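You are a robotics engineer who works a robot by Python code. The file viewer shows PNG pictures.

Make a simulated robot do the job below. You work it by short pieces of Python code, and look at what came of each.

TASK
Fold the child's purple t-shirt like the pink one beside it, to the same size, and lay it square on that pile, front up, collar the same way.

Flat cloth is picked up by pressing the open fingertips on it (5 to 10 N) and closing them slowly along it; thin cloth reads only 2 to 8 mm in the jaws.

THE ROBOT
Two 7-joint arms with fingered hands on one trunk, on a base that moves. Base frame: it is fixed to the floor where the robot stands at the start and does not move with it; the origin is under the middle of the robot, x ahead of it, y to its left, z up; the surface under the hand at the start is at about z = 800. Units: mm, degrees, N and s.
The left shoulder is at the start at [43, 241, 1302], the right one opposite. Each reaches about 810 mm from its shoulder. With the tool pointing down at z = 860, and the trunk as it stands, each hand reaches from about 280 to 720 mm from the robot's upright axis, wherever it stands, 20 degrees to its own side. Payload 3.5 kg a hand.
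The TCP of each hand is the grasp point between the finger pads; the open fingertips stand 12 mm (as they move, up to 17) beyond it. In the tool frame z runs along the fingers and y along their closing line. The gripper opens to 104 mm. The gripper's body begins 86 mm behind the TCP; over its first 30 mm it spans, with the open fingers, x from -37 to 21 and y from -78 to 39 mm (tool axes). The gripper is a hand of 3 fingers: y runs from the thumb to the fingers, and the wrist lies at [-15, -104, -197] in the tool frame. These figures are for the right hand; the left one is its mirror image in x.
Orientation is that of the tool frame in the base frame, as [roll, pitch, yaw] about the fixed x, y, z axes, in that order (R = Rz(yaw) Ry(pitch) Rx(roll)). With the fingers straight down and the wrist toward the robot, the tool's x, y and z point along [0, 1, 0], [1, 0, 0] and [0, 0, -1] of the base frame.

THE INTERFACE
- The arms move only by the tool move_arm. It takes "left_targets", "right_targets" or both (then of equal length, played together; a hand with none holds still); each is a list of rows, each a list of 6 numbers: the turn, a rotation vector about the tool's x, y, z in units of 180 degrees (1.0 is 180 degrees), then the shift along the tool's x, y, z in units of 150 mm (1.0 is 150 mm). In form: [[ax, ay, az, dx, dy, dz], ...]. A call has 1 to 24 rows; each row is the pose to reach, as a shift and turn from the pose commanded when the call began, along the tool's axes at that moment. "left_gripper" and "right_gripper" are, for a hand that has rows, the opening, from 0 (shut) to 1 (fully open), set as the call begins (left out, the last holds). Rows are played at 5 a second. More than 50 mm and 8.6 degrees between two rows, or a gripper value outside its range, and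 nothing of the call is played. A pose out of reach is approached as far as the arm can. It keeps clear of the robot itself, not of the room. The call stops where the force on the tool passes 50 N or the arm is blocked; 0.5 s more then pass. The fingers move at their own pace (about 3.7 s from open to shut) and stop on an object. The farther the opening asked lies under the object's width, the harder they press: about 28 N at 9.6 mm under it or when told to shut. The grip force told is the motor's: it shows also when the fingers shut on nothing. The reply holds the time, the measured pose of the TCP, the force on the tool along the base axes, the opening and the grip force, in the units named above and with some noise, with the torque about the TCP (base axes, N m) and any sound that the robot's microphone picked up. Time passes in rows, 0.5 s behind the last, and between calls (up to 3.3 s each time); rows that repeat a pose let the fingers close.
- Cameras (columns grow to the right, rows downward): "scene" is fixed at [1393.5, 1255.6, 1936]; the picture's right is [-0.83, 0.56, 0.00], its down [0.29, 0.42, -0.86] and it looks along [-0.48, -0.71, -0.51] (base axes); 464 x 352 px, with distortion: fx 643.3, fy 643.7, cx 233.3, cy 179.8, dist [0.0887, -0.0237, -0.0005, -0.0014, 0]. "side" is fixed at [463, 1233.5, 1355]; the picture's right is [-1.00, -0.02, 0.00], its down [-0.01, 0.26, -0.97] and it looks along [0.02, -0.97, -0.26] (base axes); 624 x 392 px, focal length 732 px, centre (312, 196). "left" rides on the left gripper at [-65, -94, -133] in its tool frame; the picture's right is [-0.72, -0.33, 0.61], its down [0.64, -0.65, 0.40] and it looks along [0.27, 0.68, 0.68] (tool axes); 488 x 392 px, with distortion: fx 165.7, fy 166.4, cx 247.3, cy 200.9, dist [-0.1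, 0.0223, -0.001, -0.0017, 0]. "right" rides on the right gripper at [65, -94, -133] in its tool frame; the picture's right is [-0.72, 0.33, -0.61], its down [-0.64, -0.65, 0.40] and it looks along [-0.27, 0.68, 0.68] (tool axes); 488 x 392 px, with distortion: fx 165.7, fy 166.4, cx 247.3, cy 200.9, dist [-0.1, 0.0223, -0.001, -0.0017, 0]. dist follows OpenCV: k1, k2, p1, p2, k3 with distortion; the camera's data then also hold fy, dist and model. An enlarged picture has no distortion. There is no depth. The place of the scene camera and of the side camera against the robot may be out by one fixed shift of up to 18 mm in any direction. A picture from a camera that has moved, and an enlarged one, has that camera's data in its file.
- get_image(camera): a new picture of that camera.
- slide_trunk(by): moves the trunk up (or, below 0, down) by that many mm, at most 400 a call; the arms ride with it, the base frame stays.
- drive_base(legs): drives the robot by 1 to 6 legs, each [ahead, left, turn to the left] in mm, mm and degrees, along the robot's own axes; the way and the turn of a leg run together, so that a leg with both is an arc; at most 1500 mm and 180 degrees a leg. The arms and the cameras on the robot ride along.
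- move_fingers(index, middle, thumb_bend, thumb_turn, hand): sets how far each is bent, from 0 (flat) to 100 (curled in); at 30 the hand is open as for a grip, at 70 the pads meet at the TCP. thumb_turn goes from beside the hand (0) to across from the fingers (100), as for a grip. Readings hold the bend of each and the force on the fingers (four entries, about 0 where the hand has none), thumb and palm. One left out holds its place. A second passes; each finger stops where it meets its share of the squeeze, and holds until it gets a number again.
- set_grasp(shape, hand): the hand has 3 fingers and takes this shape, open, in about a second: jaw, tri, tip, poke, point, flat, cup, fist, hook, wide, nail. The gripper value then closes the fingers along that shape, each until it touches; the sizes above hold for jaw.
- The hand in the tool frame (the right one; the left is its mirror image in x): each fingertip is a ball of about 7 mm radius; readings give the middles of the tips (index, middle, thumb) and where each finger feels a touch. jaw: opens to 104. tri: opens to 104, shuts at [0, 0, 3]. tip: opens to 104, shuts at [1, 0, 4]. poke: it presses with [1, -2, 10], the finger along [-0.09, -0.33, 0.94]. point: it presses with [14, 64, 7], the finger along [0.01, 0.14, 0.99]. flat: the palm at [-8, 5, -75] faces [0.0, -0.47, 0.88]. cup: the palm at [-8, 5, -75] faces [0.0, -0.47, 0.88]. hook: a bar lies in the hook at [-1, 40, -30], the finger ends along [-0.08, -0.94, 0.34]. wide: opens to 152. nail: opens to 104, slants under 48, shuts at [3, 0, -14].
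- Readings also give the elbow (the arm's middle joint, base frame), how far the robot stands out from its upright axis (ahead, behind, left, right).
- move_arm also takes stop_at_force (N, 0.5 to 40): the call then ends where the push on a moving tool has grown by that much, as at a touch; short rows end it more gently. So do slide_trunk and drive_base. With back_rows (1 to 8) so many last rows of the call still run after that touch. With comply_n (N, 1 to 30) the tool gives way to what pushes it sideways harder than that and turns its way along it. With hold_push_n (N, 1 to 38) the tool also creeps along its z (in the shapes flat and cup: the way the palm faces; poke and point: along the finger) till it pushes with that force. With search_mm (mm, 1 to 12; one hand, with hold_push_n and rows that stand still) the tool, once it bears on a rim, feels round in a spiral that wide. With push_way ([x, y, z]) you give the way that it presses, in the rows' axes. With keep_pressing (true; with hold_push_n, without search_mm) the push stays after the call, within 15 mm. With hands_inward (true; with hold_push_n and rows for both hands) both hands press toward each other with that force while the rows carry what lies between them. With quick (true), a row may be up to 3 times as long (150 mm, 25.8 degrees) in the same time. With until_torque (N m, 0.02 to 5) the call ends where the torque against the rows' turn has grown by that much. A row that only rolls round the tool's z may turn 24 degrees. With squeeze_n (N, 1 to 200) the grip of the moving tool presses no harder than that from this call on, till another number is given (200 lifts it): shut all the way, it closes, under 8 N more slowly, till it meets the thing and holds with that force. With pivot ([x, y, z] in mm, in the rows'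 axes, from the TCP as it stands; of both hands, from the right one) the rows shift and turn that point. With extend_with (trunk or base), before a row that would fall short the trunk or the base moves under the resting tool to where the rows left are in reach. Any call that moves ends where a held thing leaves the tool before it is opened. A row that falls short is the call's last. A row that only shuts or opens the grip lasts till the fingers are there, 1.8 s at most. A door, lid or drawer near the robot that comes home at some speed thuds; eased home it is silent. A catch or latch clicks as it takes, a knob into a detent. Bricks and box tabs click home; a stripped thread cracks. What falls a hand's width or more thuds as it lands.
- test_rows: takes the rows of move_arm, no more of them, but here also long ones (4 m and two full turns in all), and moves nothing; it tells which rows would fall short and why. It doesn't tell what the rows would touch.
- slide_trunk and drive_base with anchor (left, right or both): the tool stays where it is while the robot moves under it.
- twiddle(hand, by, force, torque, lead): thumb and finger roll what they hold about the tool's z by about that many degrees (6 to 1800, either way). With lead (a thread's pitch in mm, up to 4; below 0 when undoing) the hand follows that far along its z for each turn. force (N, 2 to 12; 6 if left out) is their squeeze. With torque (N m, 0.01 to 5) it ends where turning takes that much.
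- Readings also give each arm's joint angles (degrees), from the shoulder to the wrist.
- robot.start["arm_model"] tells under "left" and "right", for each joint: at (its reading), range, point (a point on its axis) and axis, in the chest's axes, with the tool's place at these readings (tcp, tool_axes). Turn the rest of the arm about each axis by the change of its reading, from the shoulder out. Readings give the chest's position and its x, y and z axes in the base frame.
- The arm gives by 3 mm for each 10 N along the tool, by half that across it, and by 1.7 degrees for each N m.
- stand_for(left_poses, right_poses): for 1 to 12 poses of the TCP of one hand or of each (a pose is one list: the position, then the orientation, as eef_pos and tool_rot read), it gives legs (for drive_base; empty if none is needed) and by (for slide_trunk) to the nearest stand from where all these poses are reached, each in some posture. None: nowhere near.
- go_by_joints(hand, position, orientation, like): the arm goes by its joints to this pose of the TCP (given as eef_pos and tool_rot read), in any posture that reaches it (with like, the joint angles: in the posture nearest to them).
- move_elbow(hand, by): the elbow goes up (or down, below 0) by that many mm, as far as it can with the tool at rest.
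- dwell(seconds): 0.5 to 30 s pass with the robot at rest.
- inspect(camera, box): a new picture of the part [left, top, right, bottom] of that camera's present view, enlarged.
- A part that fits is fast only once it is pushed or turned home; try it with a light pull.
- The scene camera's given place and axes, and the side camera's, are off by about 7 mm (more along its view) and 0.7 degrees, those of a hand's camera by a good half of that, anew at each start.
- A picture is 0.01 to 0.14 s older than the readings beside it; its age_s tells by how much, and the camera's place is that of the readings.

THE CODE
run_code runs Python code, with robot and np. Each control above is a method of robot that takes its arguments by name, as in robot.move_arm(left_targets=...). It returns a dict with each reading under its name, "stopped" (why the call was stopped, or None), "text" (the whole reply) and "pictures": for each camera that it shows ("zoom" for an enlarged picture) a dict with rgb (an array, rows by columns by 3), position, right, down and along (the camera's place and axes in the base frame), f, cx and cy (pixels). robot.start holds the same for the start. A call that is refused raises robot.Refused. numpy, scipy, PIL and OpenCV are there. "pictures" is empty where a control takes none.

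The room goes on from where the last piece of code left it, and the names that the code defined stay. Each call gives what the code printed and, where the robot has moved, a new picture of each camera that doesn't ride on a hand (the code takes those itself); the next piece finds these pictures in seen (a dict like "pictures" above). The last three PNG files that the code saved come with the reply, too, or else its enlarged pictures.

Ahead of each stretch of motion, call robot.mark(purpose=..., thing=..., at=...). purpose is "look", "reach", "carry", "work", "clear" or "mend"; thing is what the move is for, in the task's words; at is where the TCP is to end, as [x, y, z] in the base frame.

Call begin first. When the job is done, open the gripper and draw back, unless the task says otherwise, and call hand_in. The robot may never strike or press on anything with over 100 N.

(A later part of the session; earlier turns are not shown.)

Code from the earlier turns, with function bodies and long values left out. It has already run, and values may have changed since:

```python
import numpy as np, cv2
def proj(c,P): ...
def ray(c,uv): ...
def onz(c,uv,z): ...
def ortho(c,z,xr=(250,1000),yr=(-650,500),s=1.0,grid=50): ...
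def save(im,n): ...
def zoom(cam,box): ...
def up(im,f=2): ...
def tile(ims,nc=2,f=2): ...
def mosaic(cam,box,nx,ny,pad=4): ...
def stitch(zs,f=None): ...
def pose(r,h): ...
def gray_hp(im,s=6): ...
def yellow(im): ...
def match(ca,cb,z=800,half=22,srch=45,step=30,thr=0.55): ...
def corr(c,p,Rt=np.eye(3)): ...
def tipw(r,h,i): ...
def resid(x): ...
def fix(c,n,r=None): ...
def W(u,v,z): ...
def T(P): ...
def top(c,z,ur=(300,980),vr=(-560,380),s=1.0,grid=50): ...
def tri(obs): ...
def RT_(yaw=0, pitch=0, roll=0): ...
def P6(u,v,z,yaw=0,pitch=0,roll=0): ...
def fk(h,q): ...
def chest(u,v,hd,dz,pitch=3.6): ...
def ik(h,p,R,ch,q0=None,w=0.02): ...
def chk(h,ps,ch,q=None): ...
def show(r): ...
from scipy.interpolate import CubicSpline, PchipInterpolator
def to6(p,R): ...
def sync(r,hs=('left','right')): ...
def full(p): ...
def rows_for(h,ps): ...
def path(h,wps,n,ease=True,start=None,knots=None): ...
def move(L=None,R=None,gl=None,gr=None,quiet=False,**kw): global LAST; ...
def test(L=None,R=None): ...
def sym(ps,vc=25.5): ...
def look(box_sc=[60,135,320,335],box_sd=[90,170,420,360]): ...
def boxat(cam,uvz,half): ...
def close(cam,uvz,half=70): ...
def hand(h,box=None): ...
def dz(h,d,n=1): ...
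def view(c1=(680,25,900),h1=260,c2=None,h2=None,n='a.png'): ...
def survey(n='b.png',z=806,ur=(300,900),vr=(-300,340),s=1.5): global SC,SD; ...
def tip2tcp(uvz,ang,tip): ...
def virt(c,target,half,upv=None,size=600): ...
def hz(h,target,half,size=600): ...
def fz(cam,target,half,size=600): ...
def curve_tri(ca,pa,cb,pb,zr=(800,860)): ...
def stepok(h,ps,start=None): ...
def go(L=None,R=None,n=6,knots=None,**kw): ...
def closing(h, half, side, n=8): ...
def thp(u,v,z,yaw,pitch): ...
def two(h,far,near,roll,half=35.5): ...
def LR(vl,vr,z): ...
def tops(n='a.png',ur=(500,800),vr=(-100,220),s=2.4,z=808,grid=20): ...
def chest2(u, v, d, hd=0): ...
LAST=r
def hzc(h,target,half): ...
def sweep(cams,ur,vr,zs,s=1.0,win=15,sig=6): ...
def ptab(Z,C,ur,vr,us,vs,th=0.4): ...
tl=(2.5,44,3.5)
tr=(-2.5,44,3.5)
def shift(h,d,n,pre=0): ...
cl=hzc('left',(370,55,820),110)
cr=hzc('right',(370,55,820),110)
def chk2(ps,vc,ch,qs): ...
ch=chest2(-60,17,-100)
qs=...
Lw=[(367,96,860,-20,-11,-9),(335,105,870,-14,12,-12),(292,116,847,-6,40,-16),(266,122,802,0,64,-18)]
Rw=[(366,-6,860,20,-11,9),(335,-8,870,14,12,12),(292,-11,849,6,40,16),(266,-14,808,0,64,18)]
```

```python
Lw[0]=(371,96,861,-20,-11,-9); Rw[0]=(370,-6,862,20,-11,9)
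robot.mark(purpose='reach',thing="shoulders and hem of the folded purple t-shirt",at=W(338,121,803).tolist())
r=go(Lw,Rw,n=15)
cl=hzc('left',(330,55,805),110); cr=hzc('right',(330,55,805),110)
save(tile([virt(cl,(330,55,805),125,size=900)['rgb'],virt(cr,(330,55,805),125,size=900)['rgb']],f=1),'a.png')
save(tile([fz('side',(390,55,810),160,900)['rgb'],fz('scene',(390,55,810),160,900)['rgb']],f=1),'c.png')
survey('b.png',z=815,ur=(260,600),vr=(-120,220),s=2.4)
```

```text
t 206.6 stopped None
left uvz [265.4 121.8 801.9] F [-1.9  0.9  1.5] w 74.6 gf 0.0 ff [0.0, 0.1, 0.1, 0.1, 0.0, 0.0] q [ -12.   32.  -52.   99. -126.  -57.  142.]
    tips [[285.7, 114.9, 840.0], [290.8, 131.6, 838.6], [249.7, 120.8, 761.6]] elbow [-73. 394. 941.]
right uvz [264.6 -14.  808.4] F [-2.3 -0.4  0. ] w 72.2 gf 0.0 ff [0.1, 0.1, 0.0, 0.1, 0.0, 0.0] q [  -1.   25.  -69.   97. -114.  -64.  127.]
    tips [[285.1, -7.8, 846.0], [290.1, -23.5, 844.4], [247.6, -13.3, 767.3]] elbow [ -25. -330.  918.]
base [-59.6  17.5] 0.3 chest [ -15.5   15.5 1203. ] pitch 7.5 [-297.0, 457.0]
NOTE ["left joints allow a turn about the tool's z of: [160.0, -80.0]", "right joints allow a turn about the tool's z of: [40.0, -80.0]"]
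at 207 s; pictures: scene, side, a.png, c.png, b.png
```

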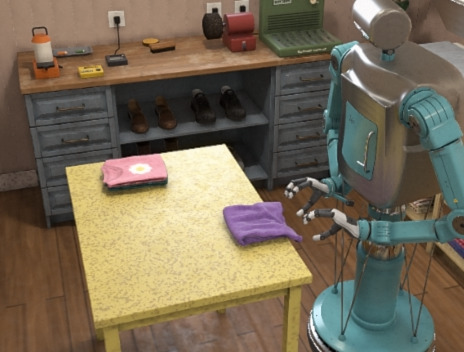

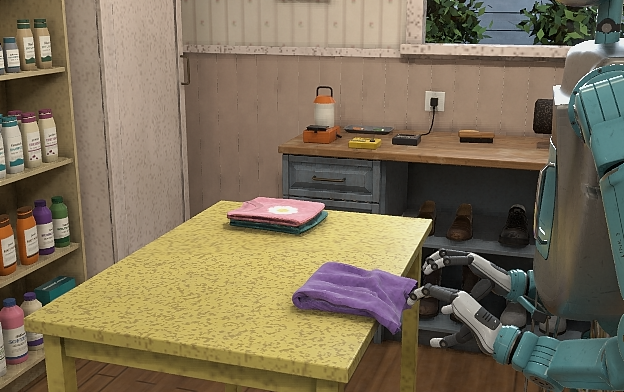

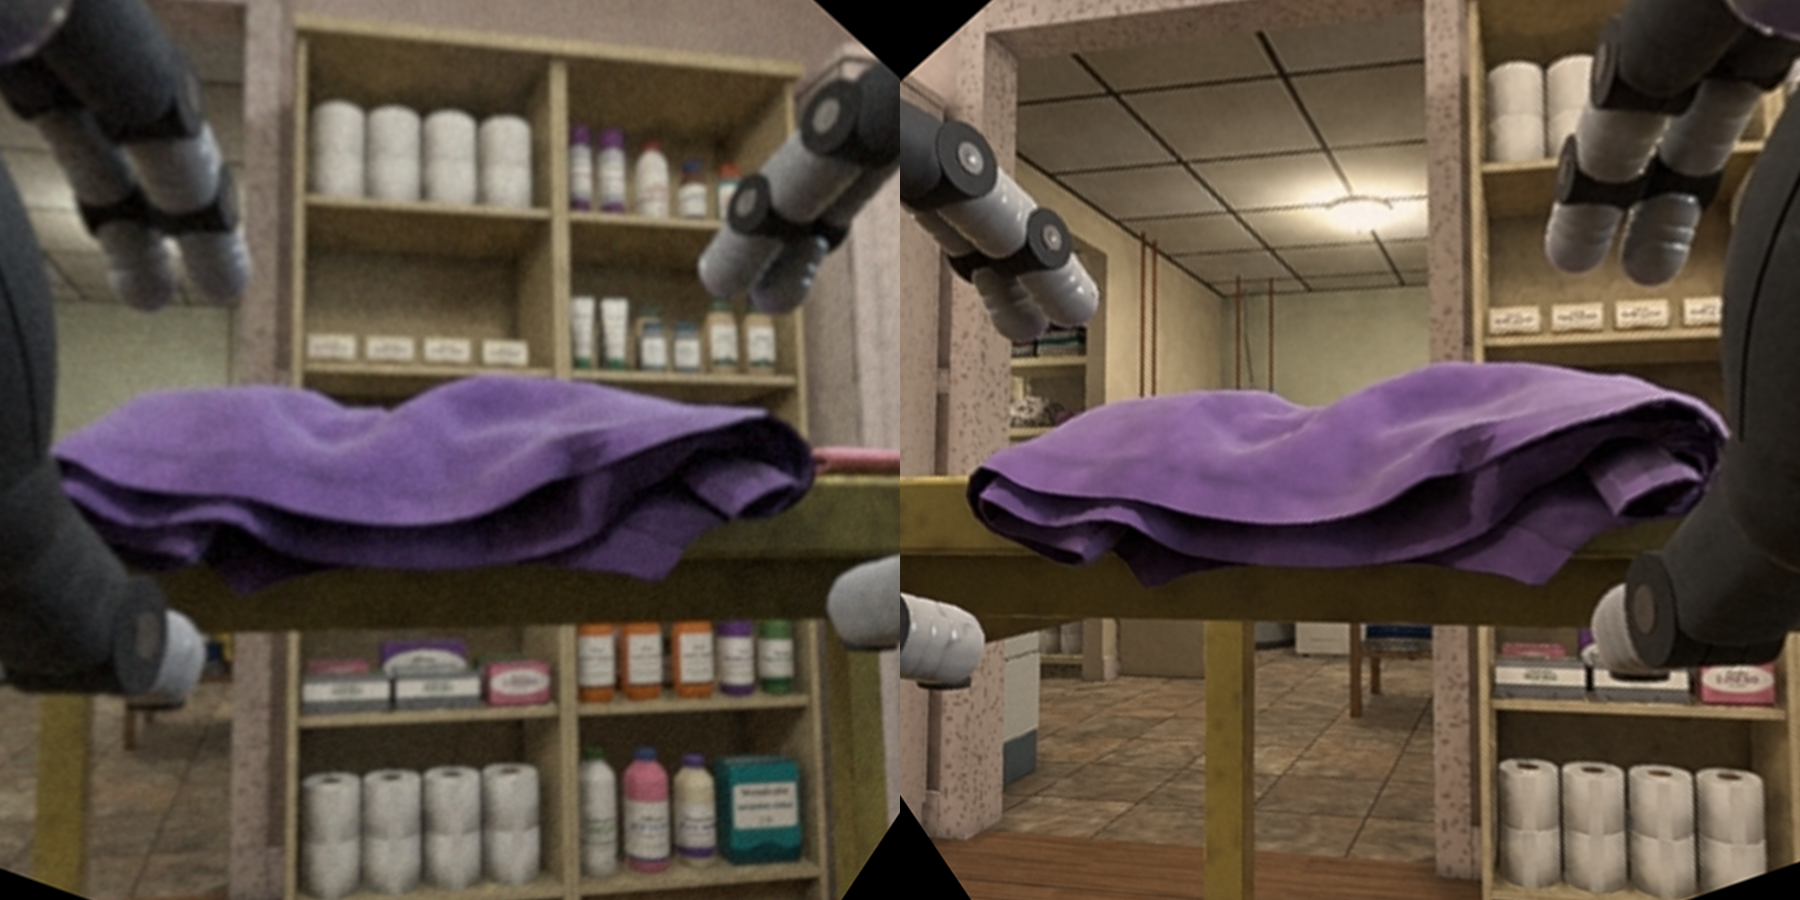

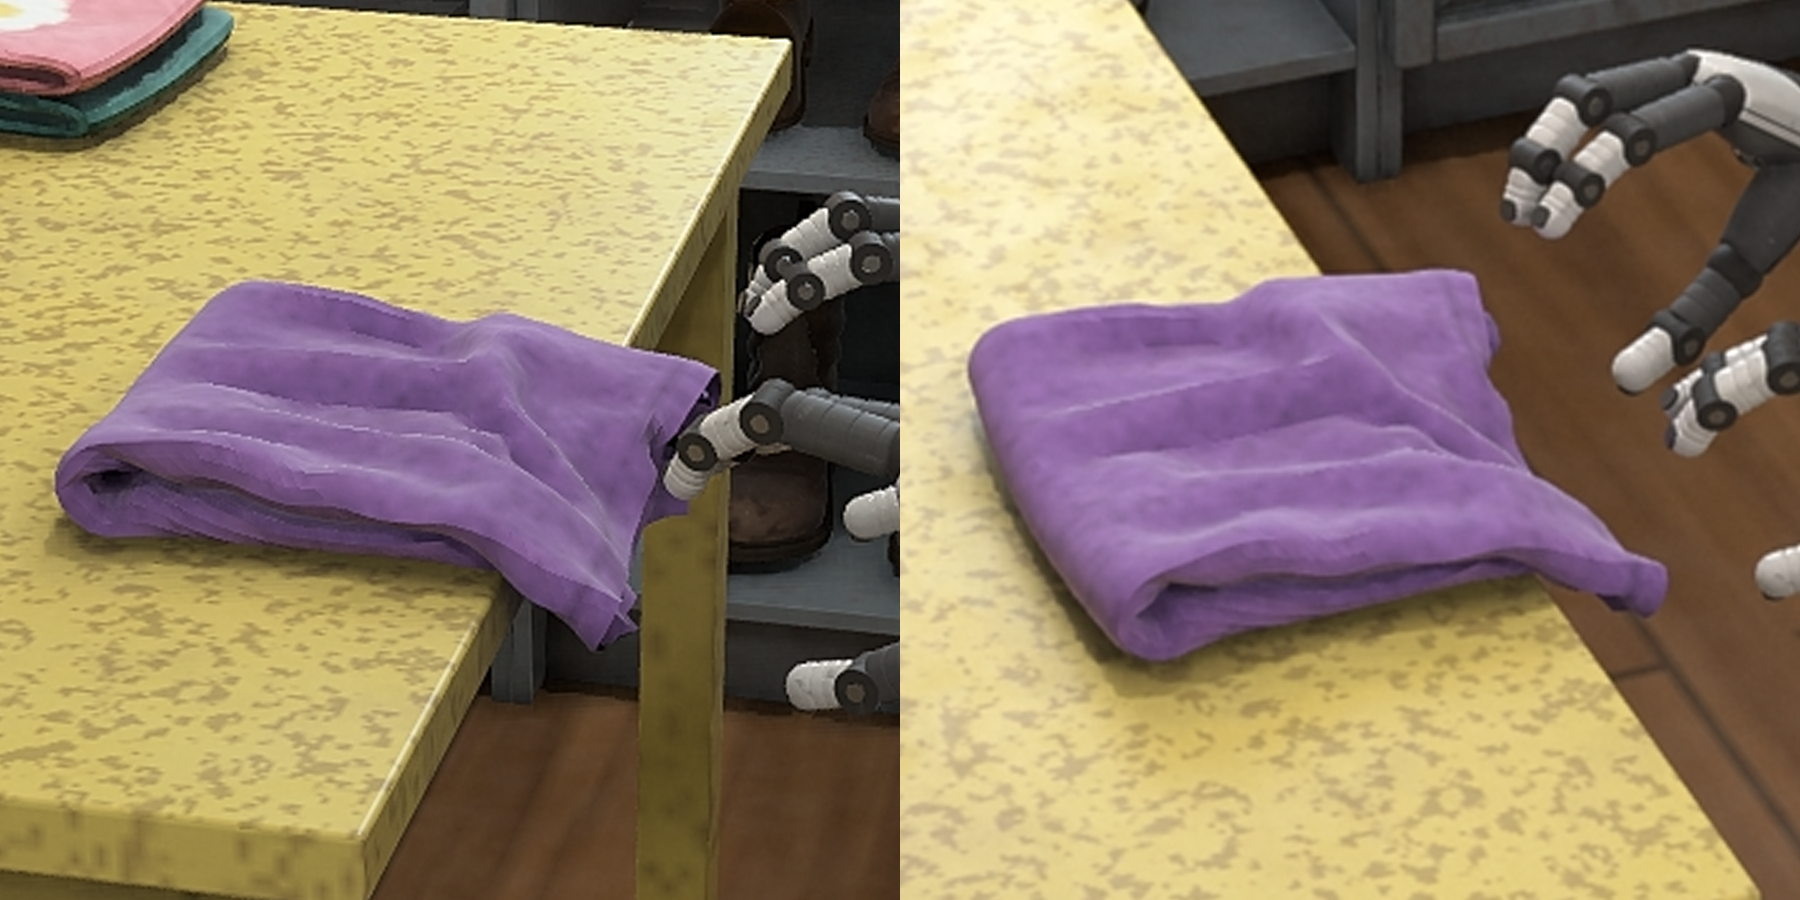

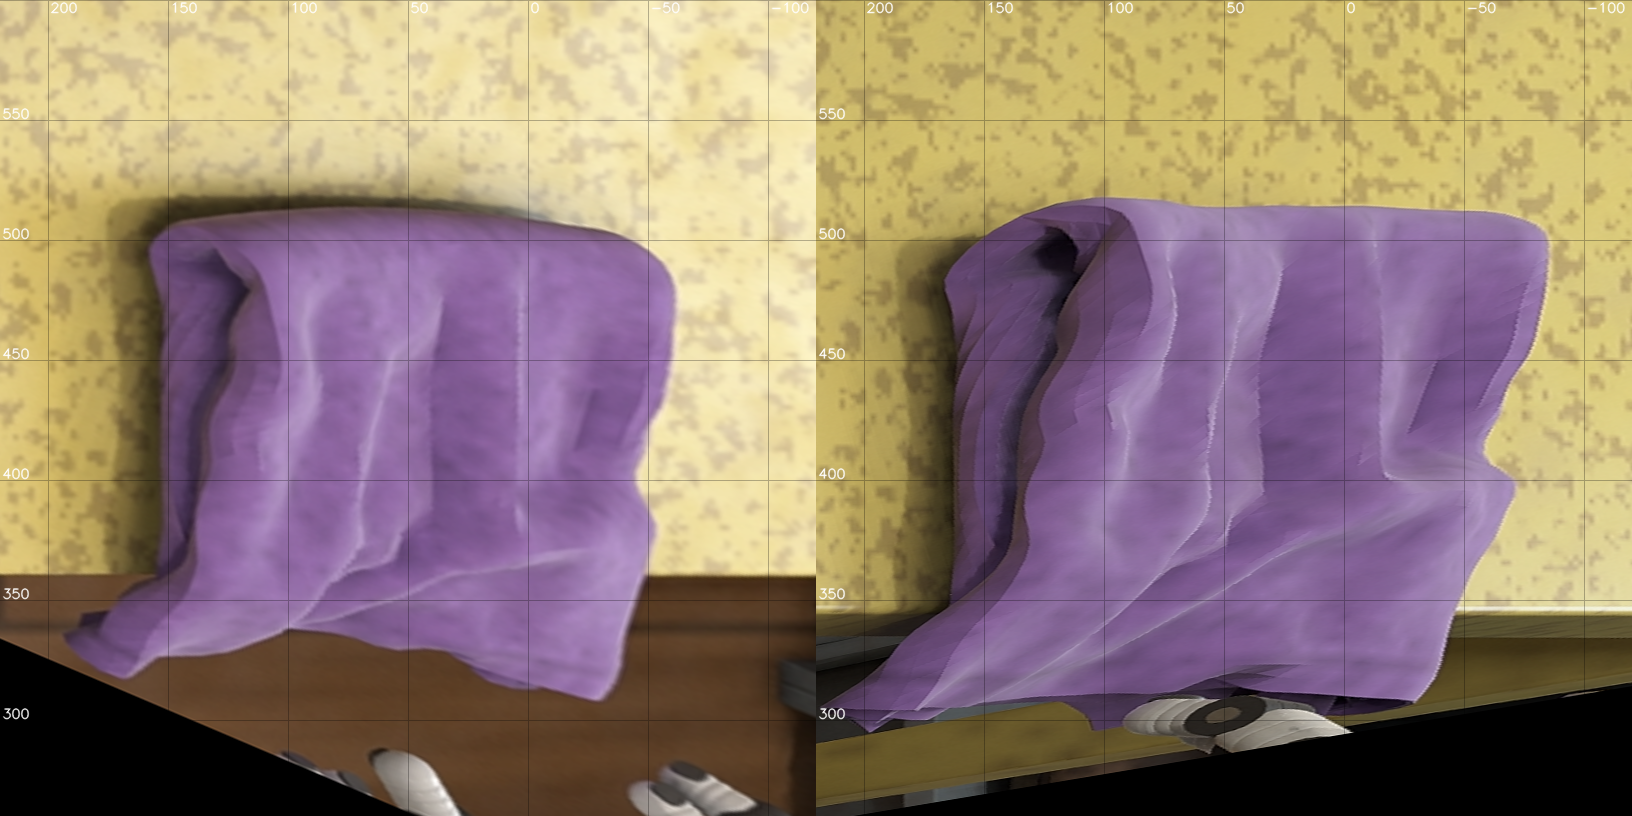

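```python
vl=virt(cl,(330,55,805),125,size=900); vr_=virt(cr,(330,55,805),125,size=900)
for n,a,b in[('collarL',(245,597),(248,586)),('collarR',(658,580),(643,587)),('hemL flap',(195,560),(180,563)),('hemR flap',(735,519),(718,517)),('hem mid',(410,525),(395,524)),('hemR top',(765,410),(780,398))]:
    print(n,tri([(vl,a),(vr_,b)]))
A=[hz('left',(325,120,795),45,600),hz('right',(325,120,795),45,600),fz('side',(330,130,795),45,600),hz('left',(325,-12,800),45,600),hz('right',(325,-12,800),45,600),fz('scene',(330,130,795),45,600)]
im=np.vstack([np.hstack([a['rgb'] for a in A[:3]]),np.hstack([a['rgb'] for a in A[3:]])])
save(((im/255.)**0.6*255).astype(np.uint8),'a.png')
```

```text
collarL (array([318.15, 109.02, 766.89]), [0.7, 0.7])
collarR (array([309.73,   3.42, 769.8 ]), [0.0, 0.0])
hemL flap (array([298.99, 119.16, 775.37]), [0.5, 0.5])
hemR flap (array([299.71, -13.41, 786.15]), [0.6, 0.6])
hem mid (array([318.64,  67.65, 784.37]), [0.3, 0.3])
hemR top (array([310.24, -29.11, 815.25]), [0.3, 0.3])
at 207 s; pictures: a.png
```

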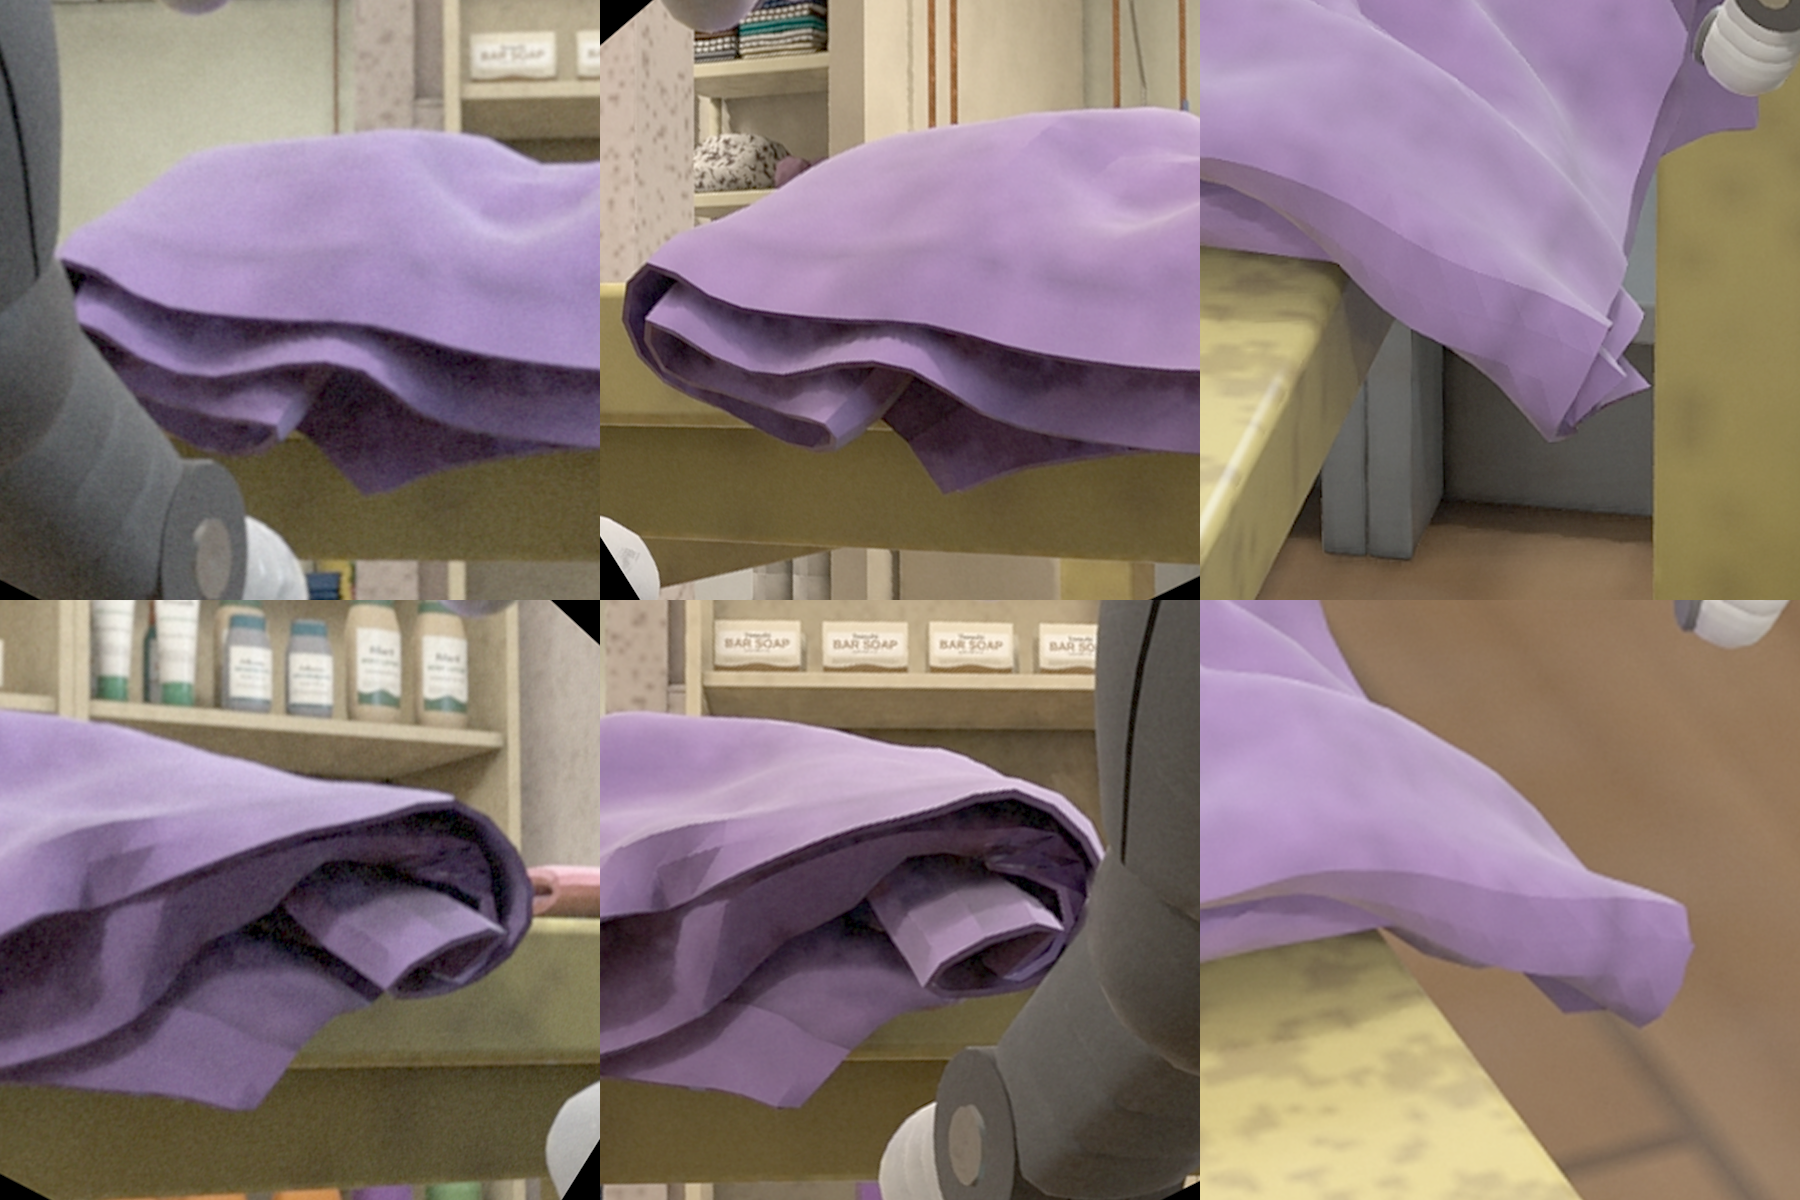

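```python
cL=(0,80,-18); cR=(0,80,18)
Lw=[tip2tcp((305,132,835),(0,76,-18),tl),tip2tcp((336,136,833),cL,tl)]
Rw=[tip2tcp((305,-25,840),(0,76,18),tr),tip2tcp((336,-28,838),cR,tr)]
print(np.round(Lw),np.round(Rw))
test(Lw+[(342,123,812,*cL)],Rw+[(342,-15,814,*cR)])
for p in [(63,260,48,264)]:
    print(tri([(A[0],p[:2]),(A[1],p[2:])]))
```

```text
[[290. 131. 793.   0.  76. -18.]
 [324. 135. 790.   0.  80. -18.]] [[290. -24. 798.   0.  76.  18.]
 [324. -27. 795.   0.  80.  18.]]
every row is in reach
left fingertips at the last pose, as now bent (base frame): [[370.0, 11.0, 853.0], [379.0, 25.0, 853.0], [357.0, 21.0, 768.0]]
right fingertips at the last pose, as now bent (base frame): [[334.0, -107.0, 855.0], [334.0, -124.0, 854.0], [317.0, -109.0, 769.0]]
(array([304.07, 150.99, 799.84]), [0.3, 0.3])
at 207 s; pictures: scene, side
```

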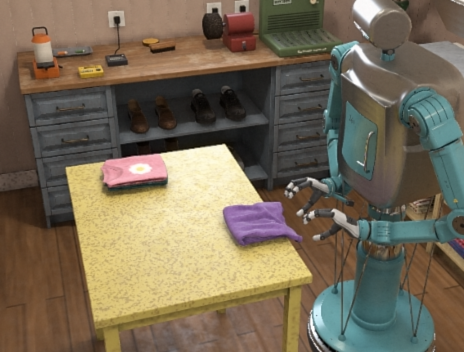

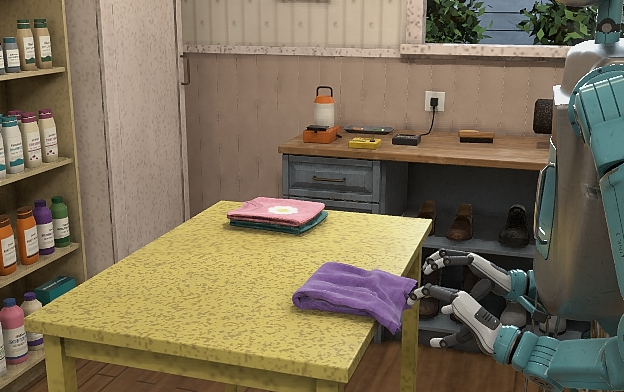

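```python
robot.mark(purpose='reach',thing="shoulders and hem of the folded purple t-shirt",at=W(*Lw[-1][:3]).tolist())
r=go(Lw,Rw,n=6)
cl=hzc('left',(335,55,805),115); cr=hzc('right',(335,55,805),115)
save(((tile([virt(cl,(335,55,805),130,size=900)['rgb'],virt(cr,(335,55,805),130,size=900)['rgb']],f=1)/255.)**0.7*255).astype(np.uint8),'a.png')
save(tile([fz('side',(340,90,805),90,900)['rgb'],fz('scene',(340,60,805),120,900)['rgb']],f=1),'c.png')
```

```text
t 208.5 stopped None
left uvz [324.3 134.8 789.7] F [-1.8  1.3  2.2] w 74.6 gf 0.1 ff [0.0, 0.1, 0.0, 0.0, 0.0, 0.1] q [   3.   25.  -56.   74. -136.  -73.  156.]
    tips [[333.6, 127.9, 831.8], [338.9, 144.6, 831.9], [319.8, 133.9, 746.7]] elbow [ -6. 361. 916.]
right uvz [323.3 -27.5 795. ] F [-4.2 -1.1 -0.2] w 72.2 gf 0.1 ff [0.0, 0.1, 0.0, 0.0, 0.0, 0.0] q [  10.   19.  -71.   72. -125.  -77.  143.]
    tips [[332.8, -21.2, 836.7], [338.0, -36.9, 836.7], [318.3, -26.9, 750.9]] elbow [  32. -295.  907.]
base [-59.6  17.5] 0.3 chest [ -15.5   15.6 1203. ] pitch 7.5 [-297.0, 457.0]
NOTE ["left joints allow a turn about the tool's z of: [150.0, -40.0]", "right joints allow a turn about the tool's z of: [50.0, -140.0]"]
at 208 s; pictures: scene, side, a.png, c.png
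```

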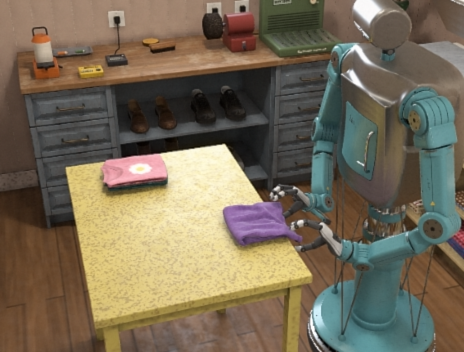

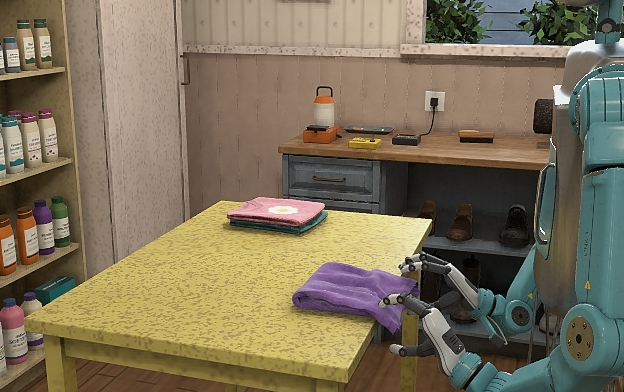

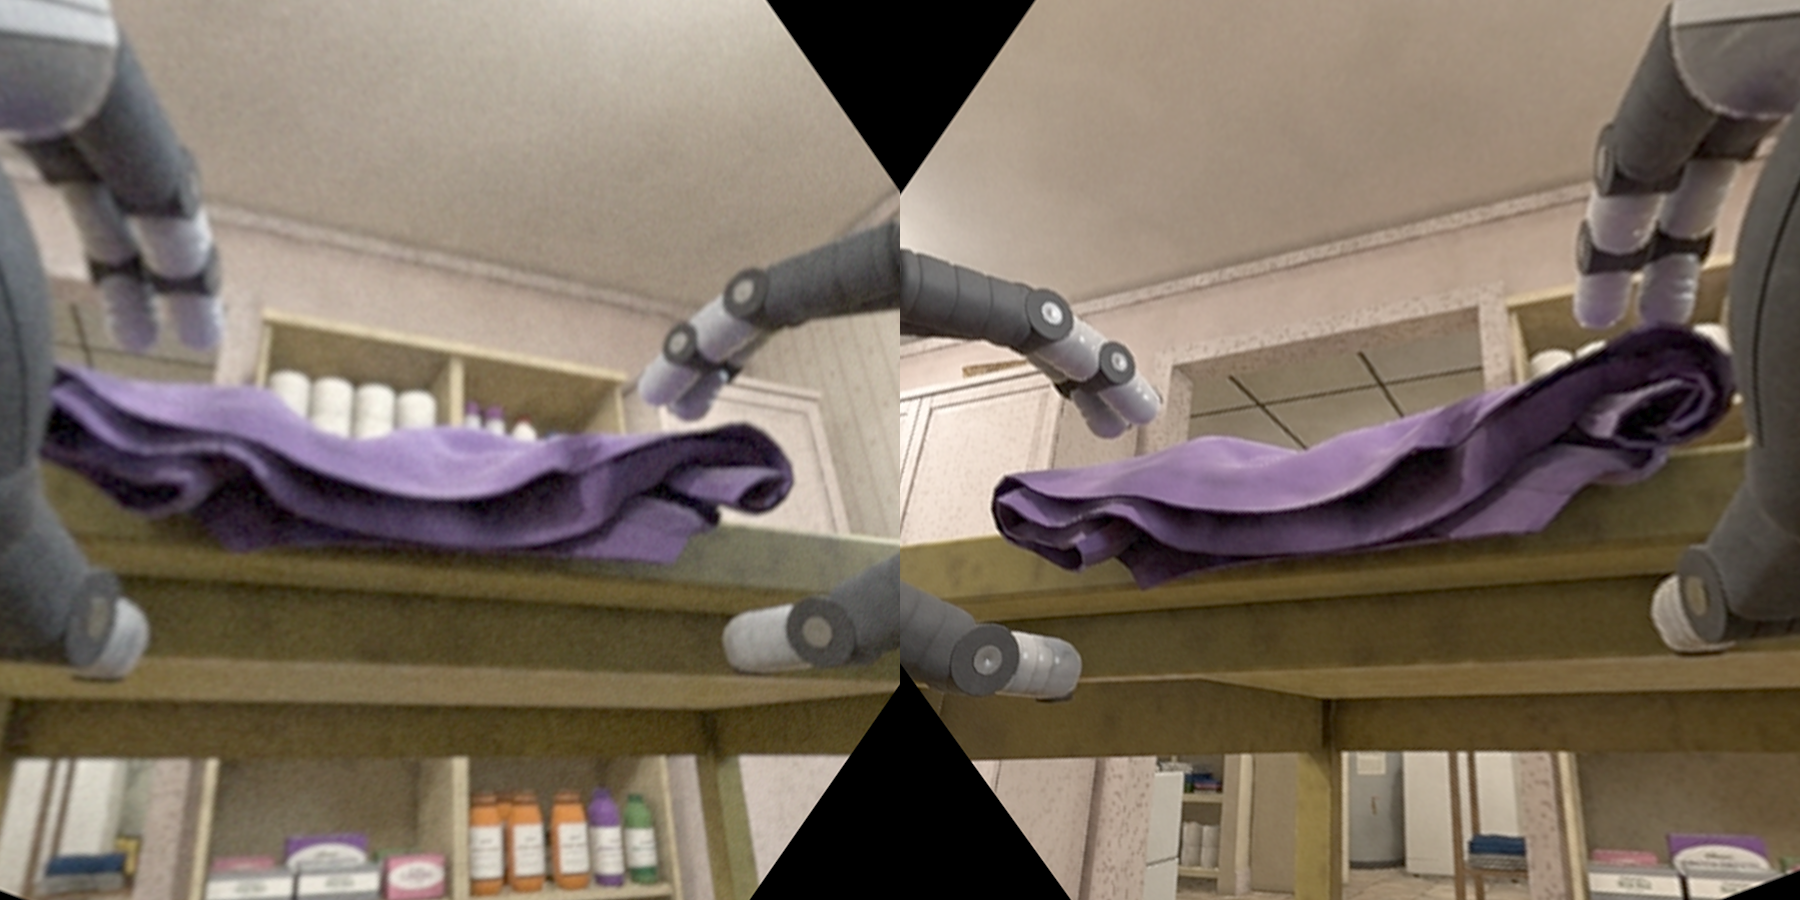

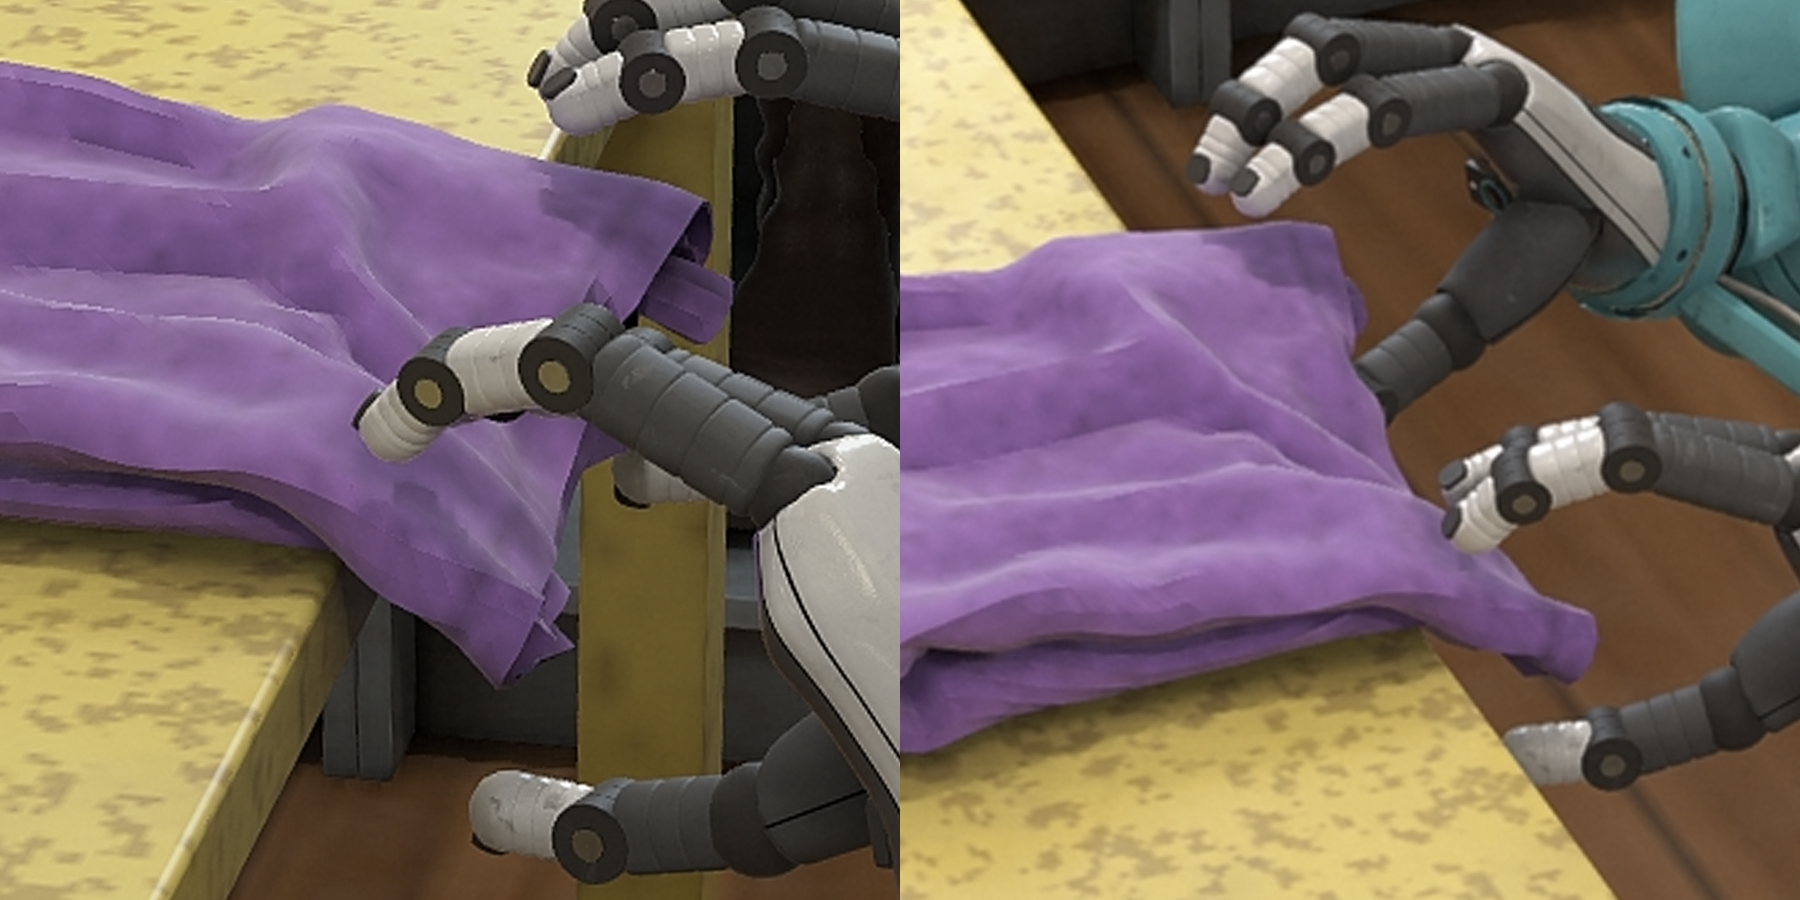

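```python
A=[hz('left',(332,122,790),38,600),hz('right',(332,122,790),38,600),fz('side',(335,135,795),45,600),hz('left',(332,-15,795),38,600),hz('right',(332,-15,795),38,600),fz('side',(332,-15,800),45,600)]
def dots(c,pts):
    im=((c['rgb']/255.)**0.55*255).astype(np.uint8).copy()
    for p in pts:
        x,y=proj(c,W(*p)); cv2.circle(im,(int(x),int(y)),4,(255,0,0),1)
    return im
pts=[(352,v,800) for v in range(-40,170,10)]
im=np.vstack([np.hstack([dots(a,pts) for a in A[:3]]),np.hstack([dots(a,pts) for a in A[3:]])])
save(im,'a.png')
```

```text
at 208 s; pictures: a.png
```

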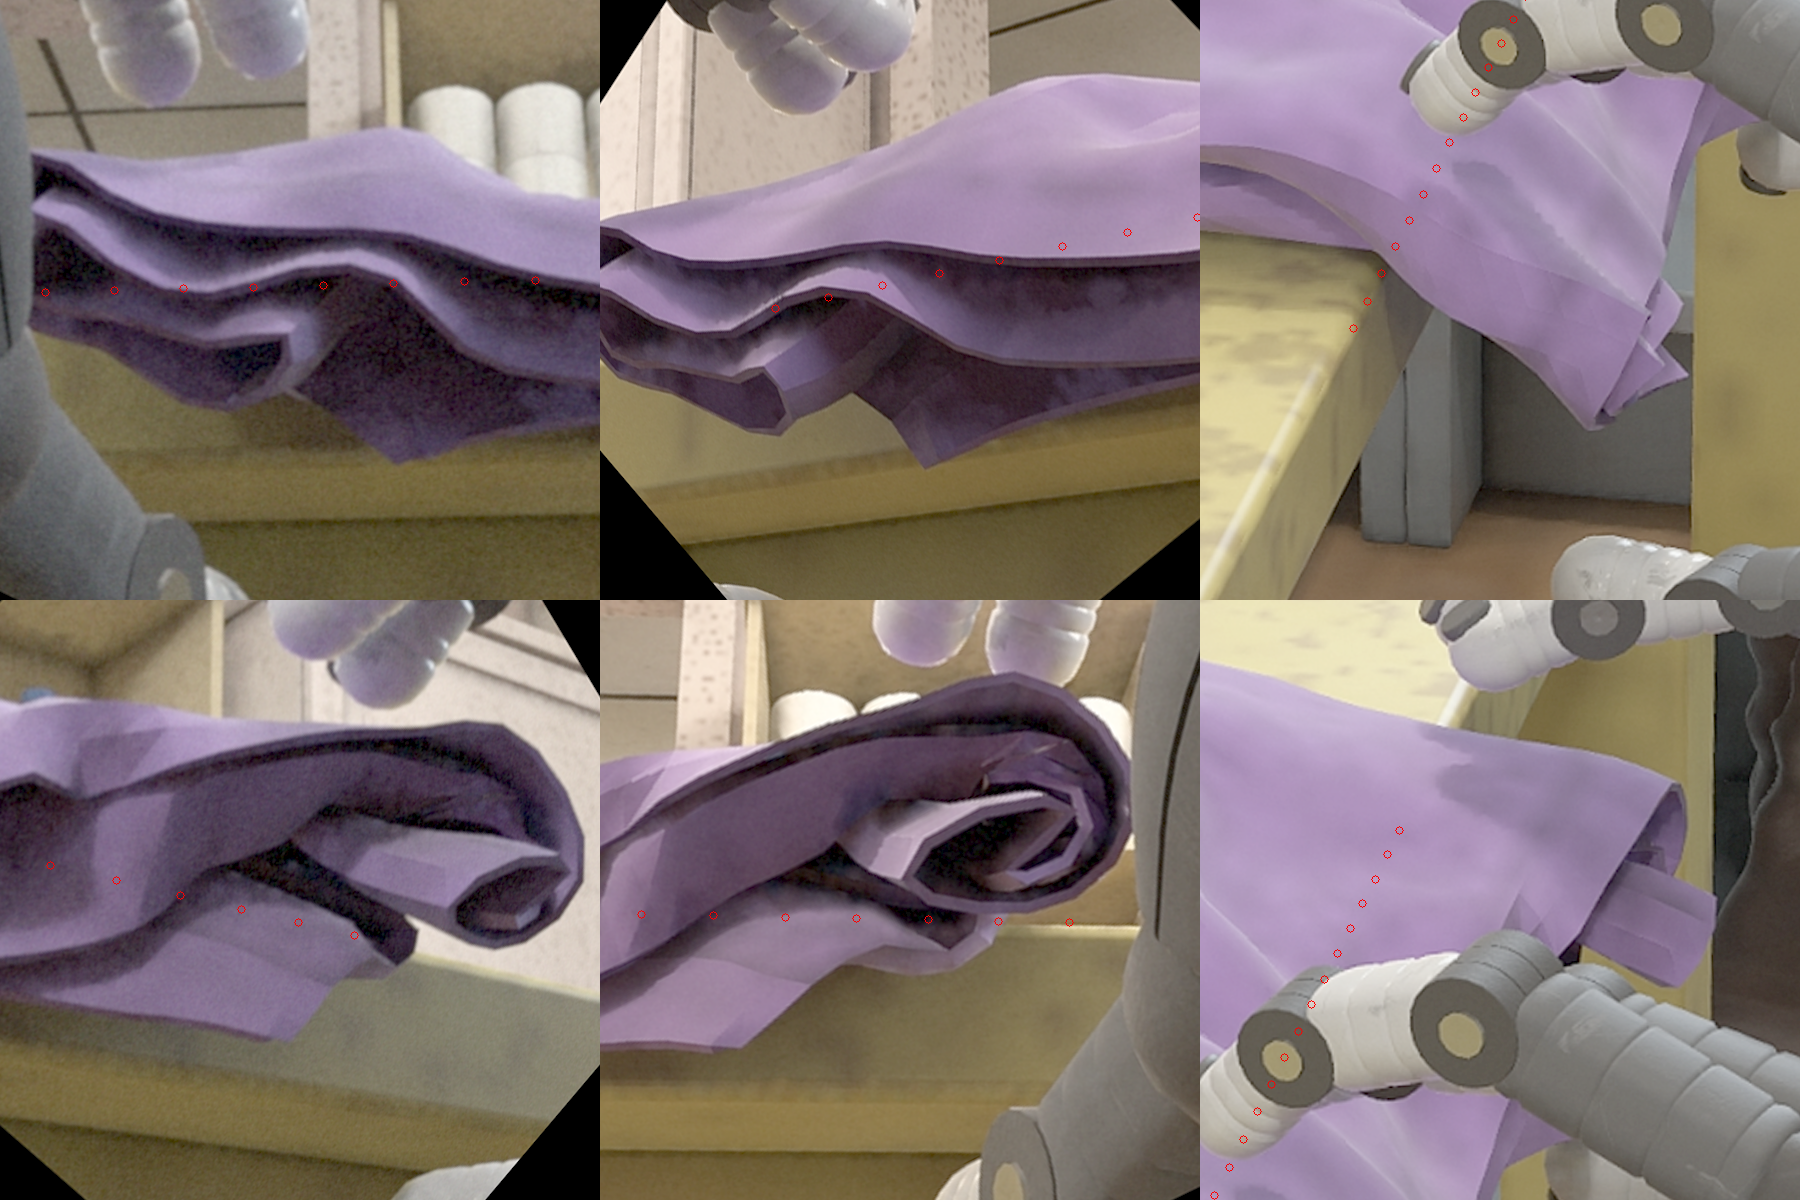

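```python
def pinchrows(pts,ks,ang,x,n=14):
    f=PchipInterpolator(ks,np.array(pts,float)); return [tip2tcp(f(min(k,ks[-1])),ang,(x,max(44-2.8*k,11),3.5)) for k in range(1,n+1)]
Lr=pinchrows([(336,136,833),(336,136,815),(344,126,817),(346,125.5,821)],[0,3,8,12],cL,2.5)
Rr=pinchrows([(336,-28,838),(336,-28,822),(344,-15,821),(346,-14,822)],[0,3,8,12],cR,-2.5)
print(np.round(Lr[-1]),np.round(Rr[-1]))
robot.mark(purpose='reach',thing="grip all layers of the folded purple t-shirt",at=W(*Lr[-1][:3]).tolist())
r=move(Lr,Rr,gl=0,gr=0)
cl=hzc('left',(335,55,810),115); cr=hzc('right',(335,55,810),115)
save(((tile([virt(cl,(335,55,810),130,size=900)['rgb'],virt(cr,(335,55,810),130,size=900)['rgb']],f=1)/255.)**0.7*255).astype(np.uint8),'a.png')
save(tile([fz('side',(370,70,810),130,900)['rgb'],fz('scene',(380,60,810),150,900)['rgb']],f=1),'c.png')
```

```text
[340. 124. 811.   0.  80. -18.] [340. -13. 812.   0.  80.  18.]
t 211.8 stopped None
left uvz [339.6 123.8 810.9] F [-2.3  1.8  3.3] w 0.0 gf 27.7 ff [0.0, 0.0, 0.1, 0.0, 0.1, 0.1] q [   4.   25.  -56.   79. -134.  -69.  153.]
    tips [[343.7, 116.7, 814.6], [348.6, 135.0, 813.3], [341.6, 122.8, 798.4]] elbow [ -0. 363. 917.]
right uvz [338.7 -13.2 811.3] F [-3.8 -0.6  1.4] w 0.0 gf 27.9 ff [0.1, 0.0, 0.1, 0.0, 0.1, 0.2] q [  12.   18.  -70.   75. -124.  -74.  140.]
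    tips [[342.6, -5.4, 815.3], [346.6, -21.3, 813.8], [339.8, -11.2, 797.5]] elbow [  40. -292.  907.]
base [-59.6  17.5] 0.3 chest [ -15.8   15.6 1203. ] pitch 7.4 [-297.0, 457.0]
NOTE ["left joints allow a turn about the tool's z of: [150.0, -50.0]", "right joints allow a turn about the tool's z of: [60.0, -140.0]"]
at 212 s; pictures: scene, side, a.png, c.png
```

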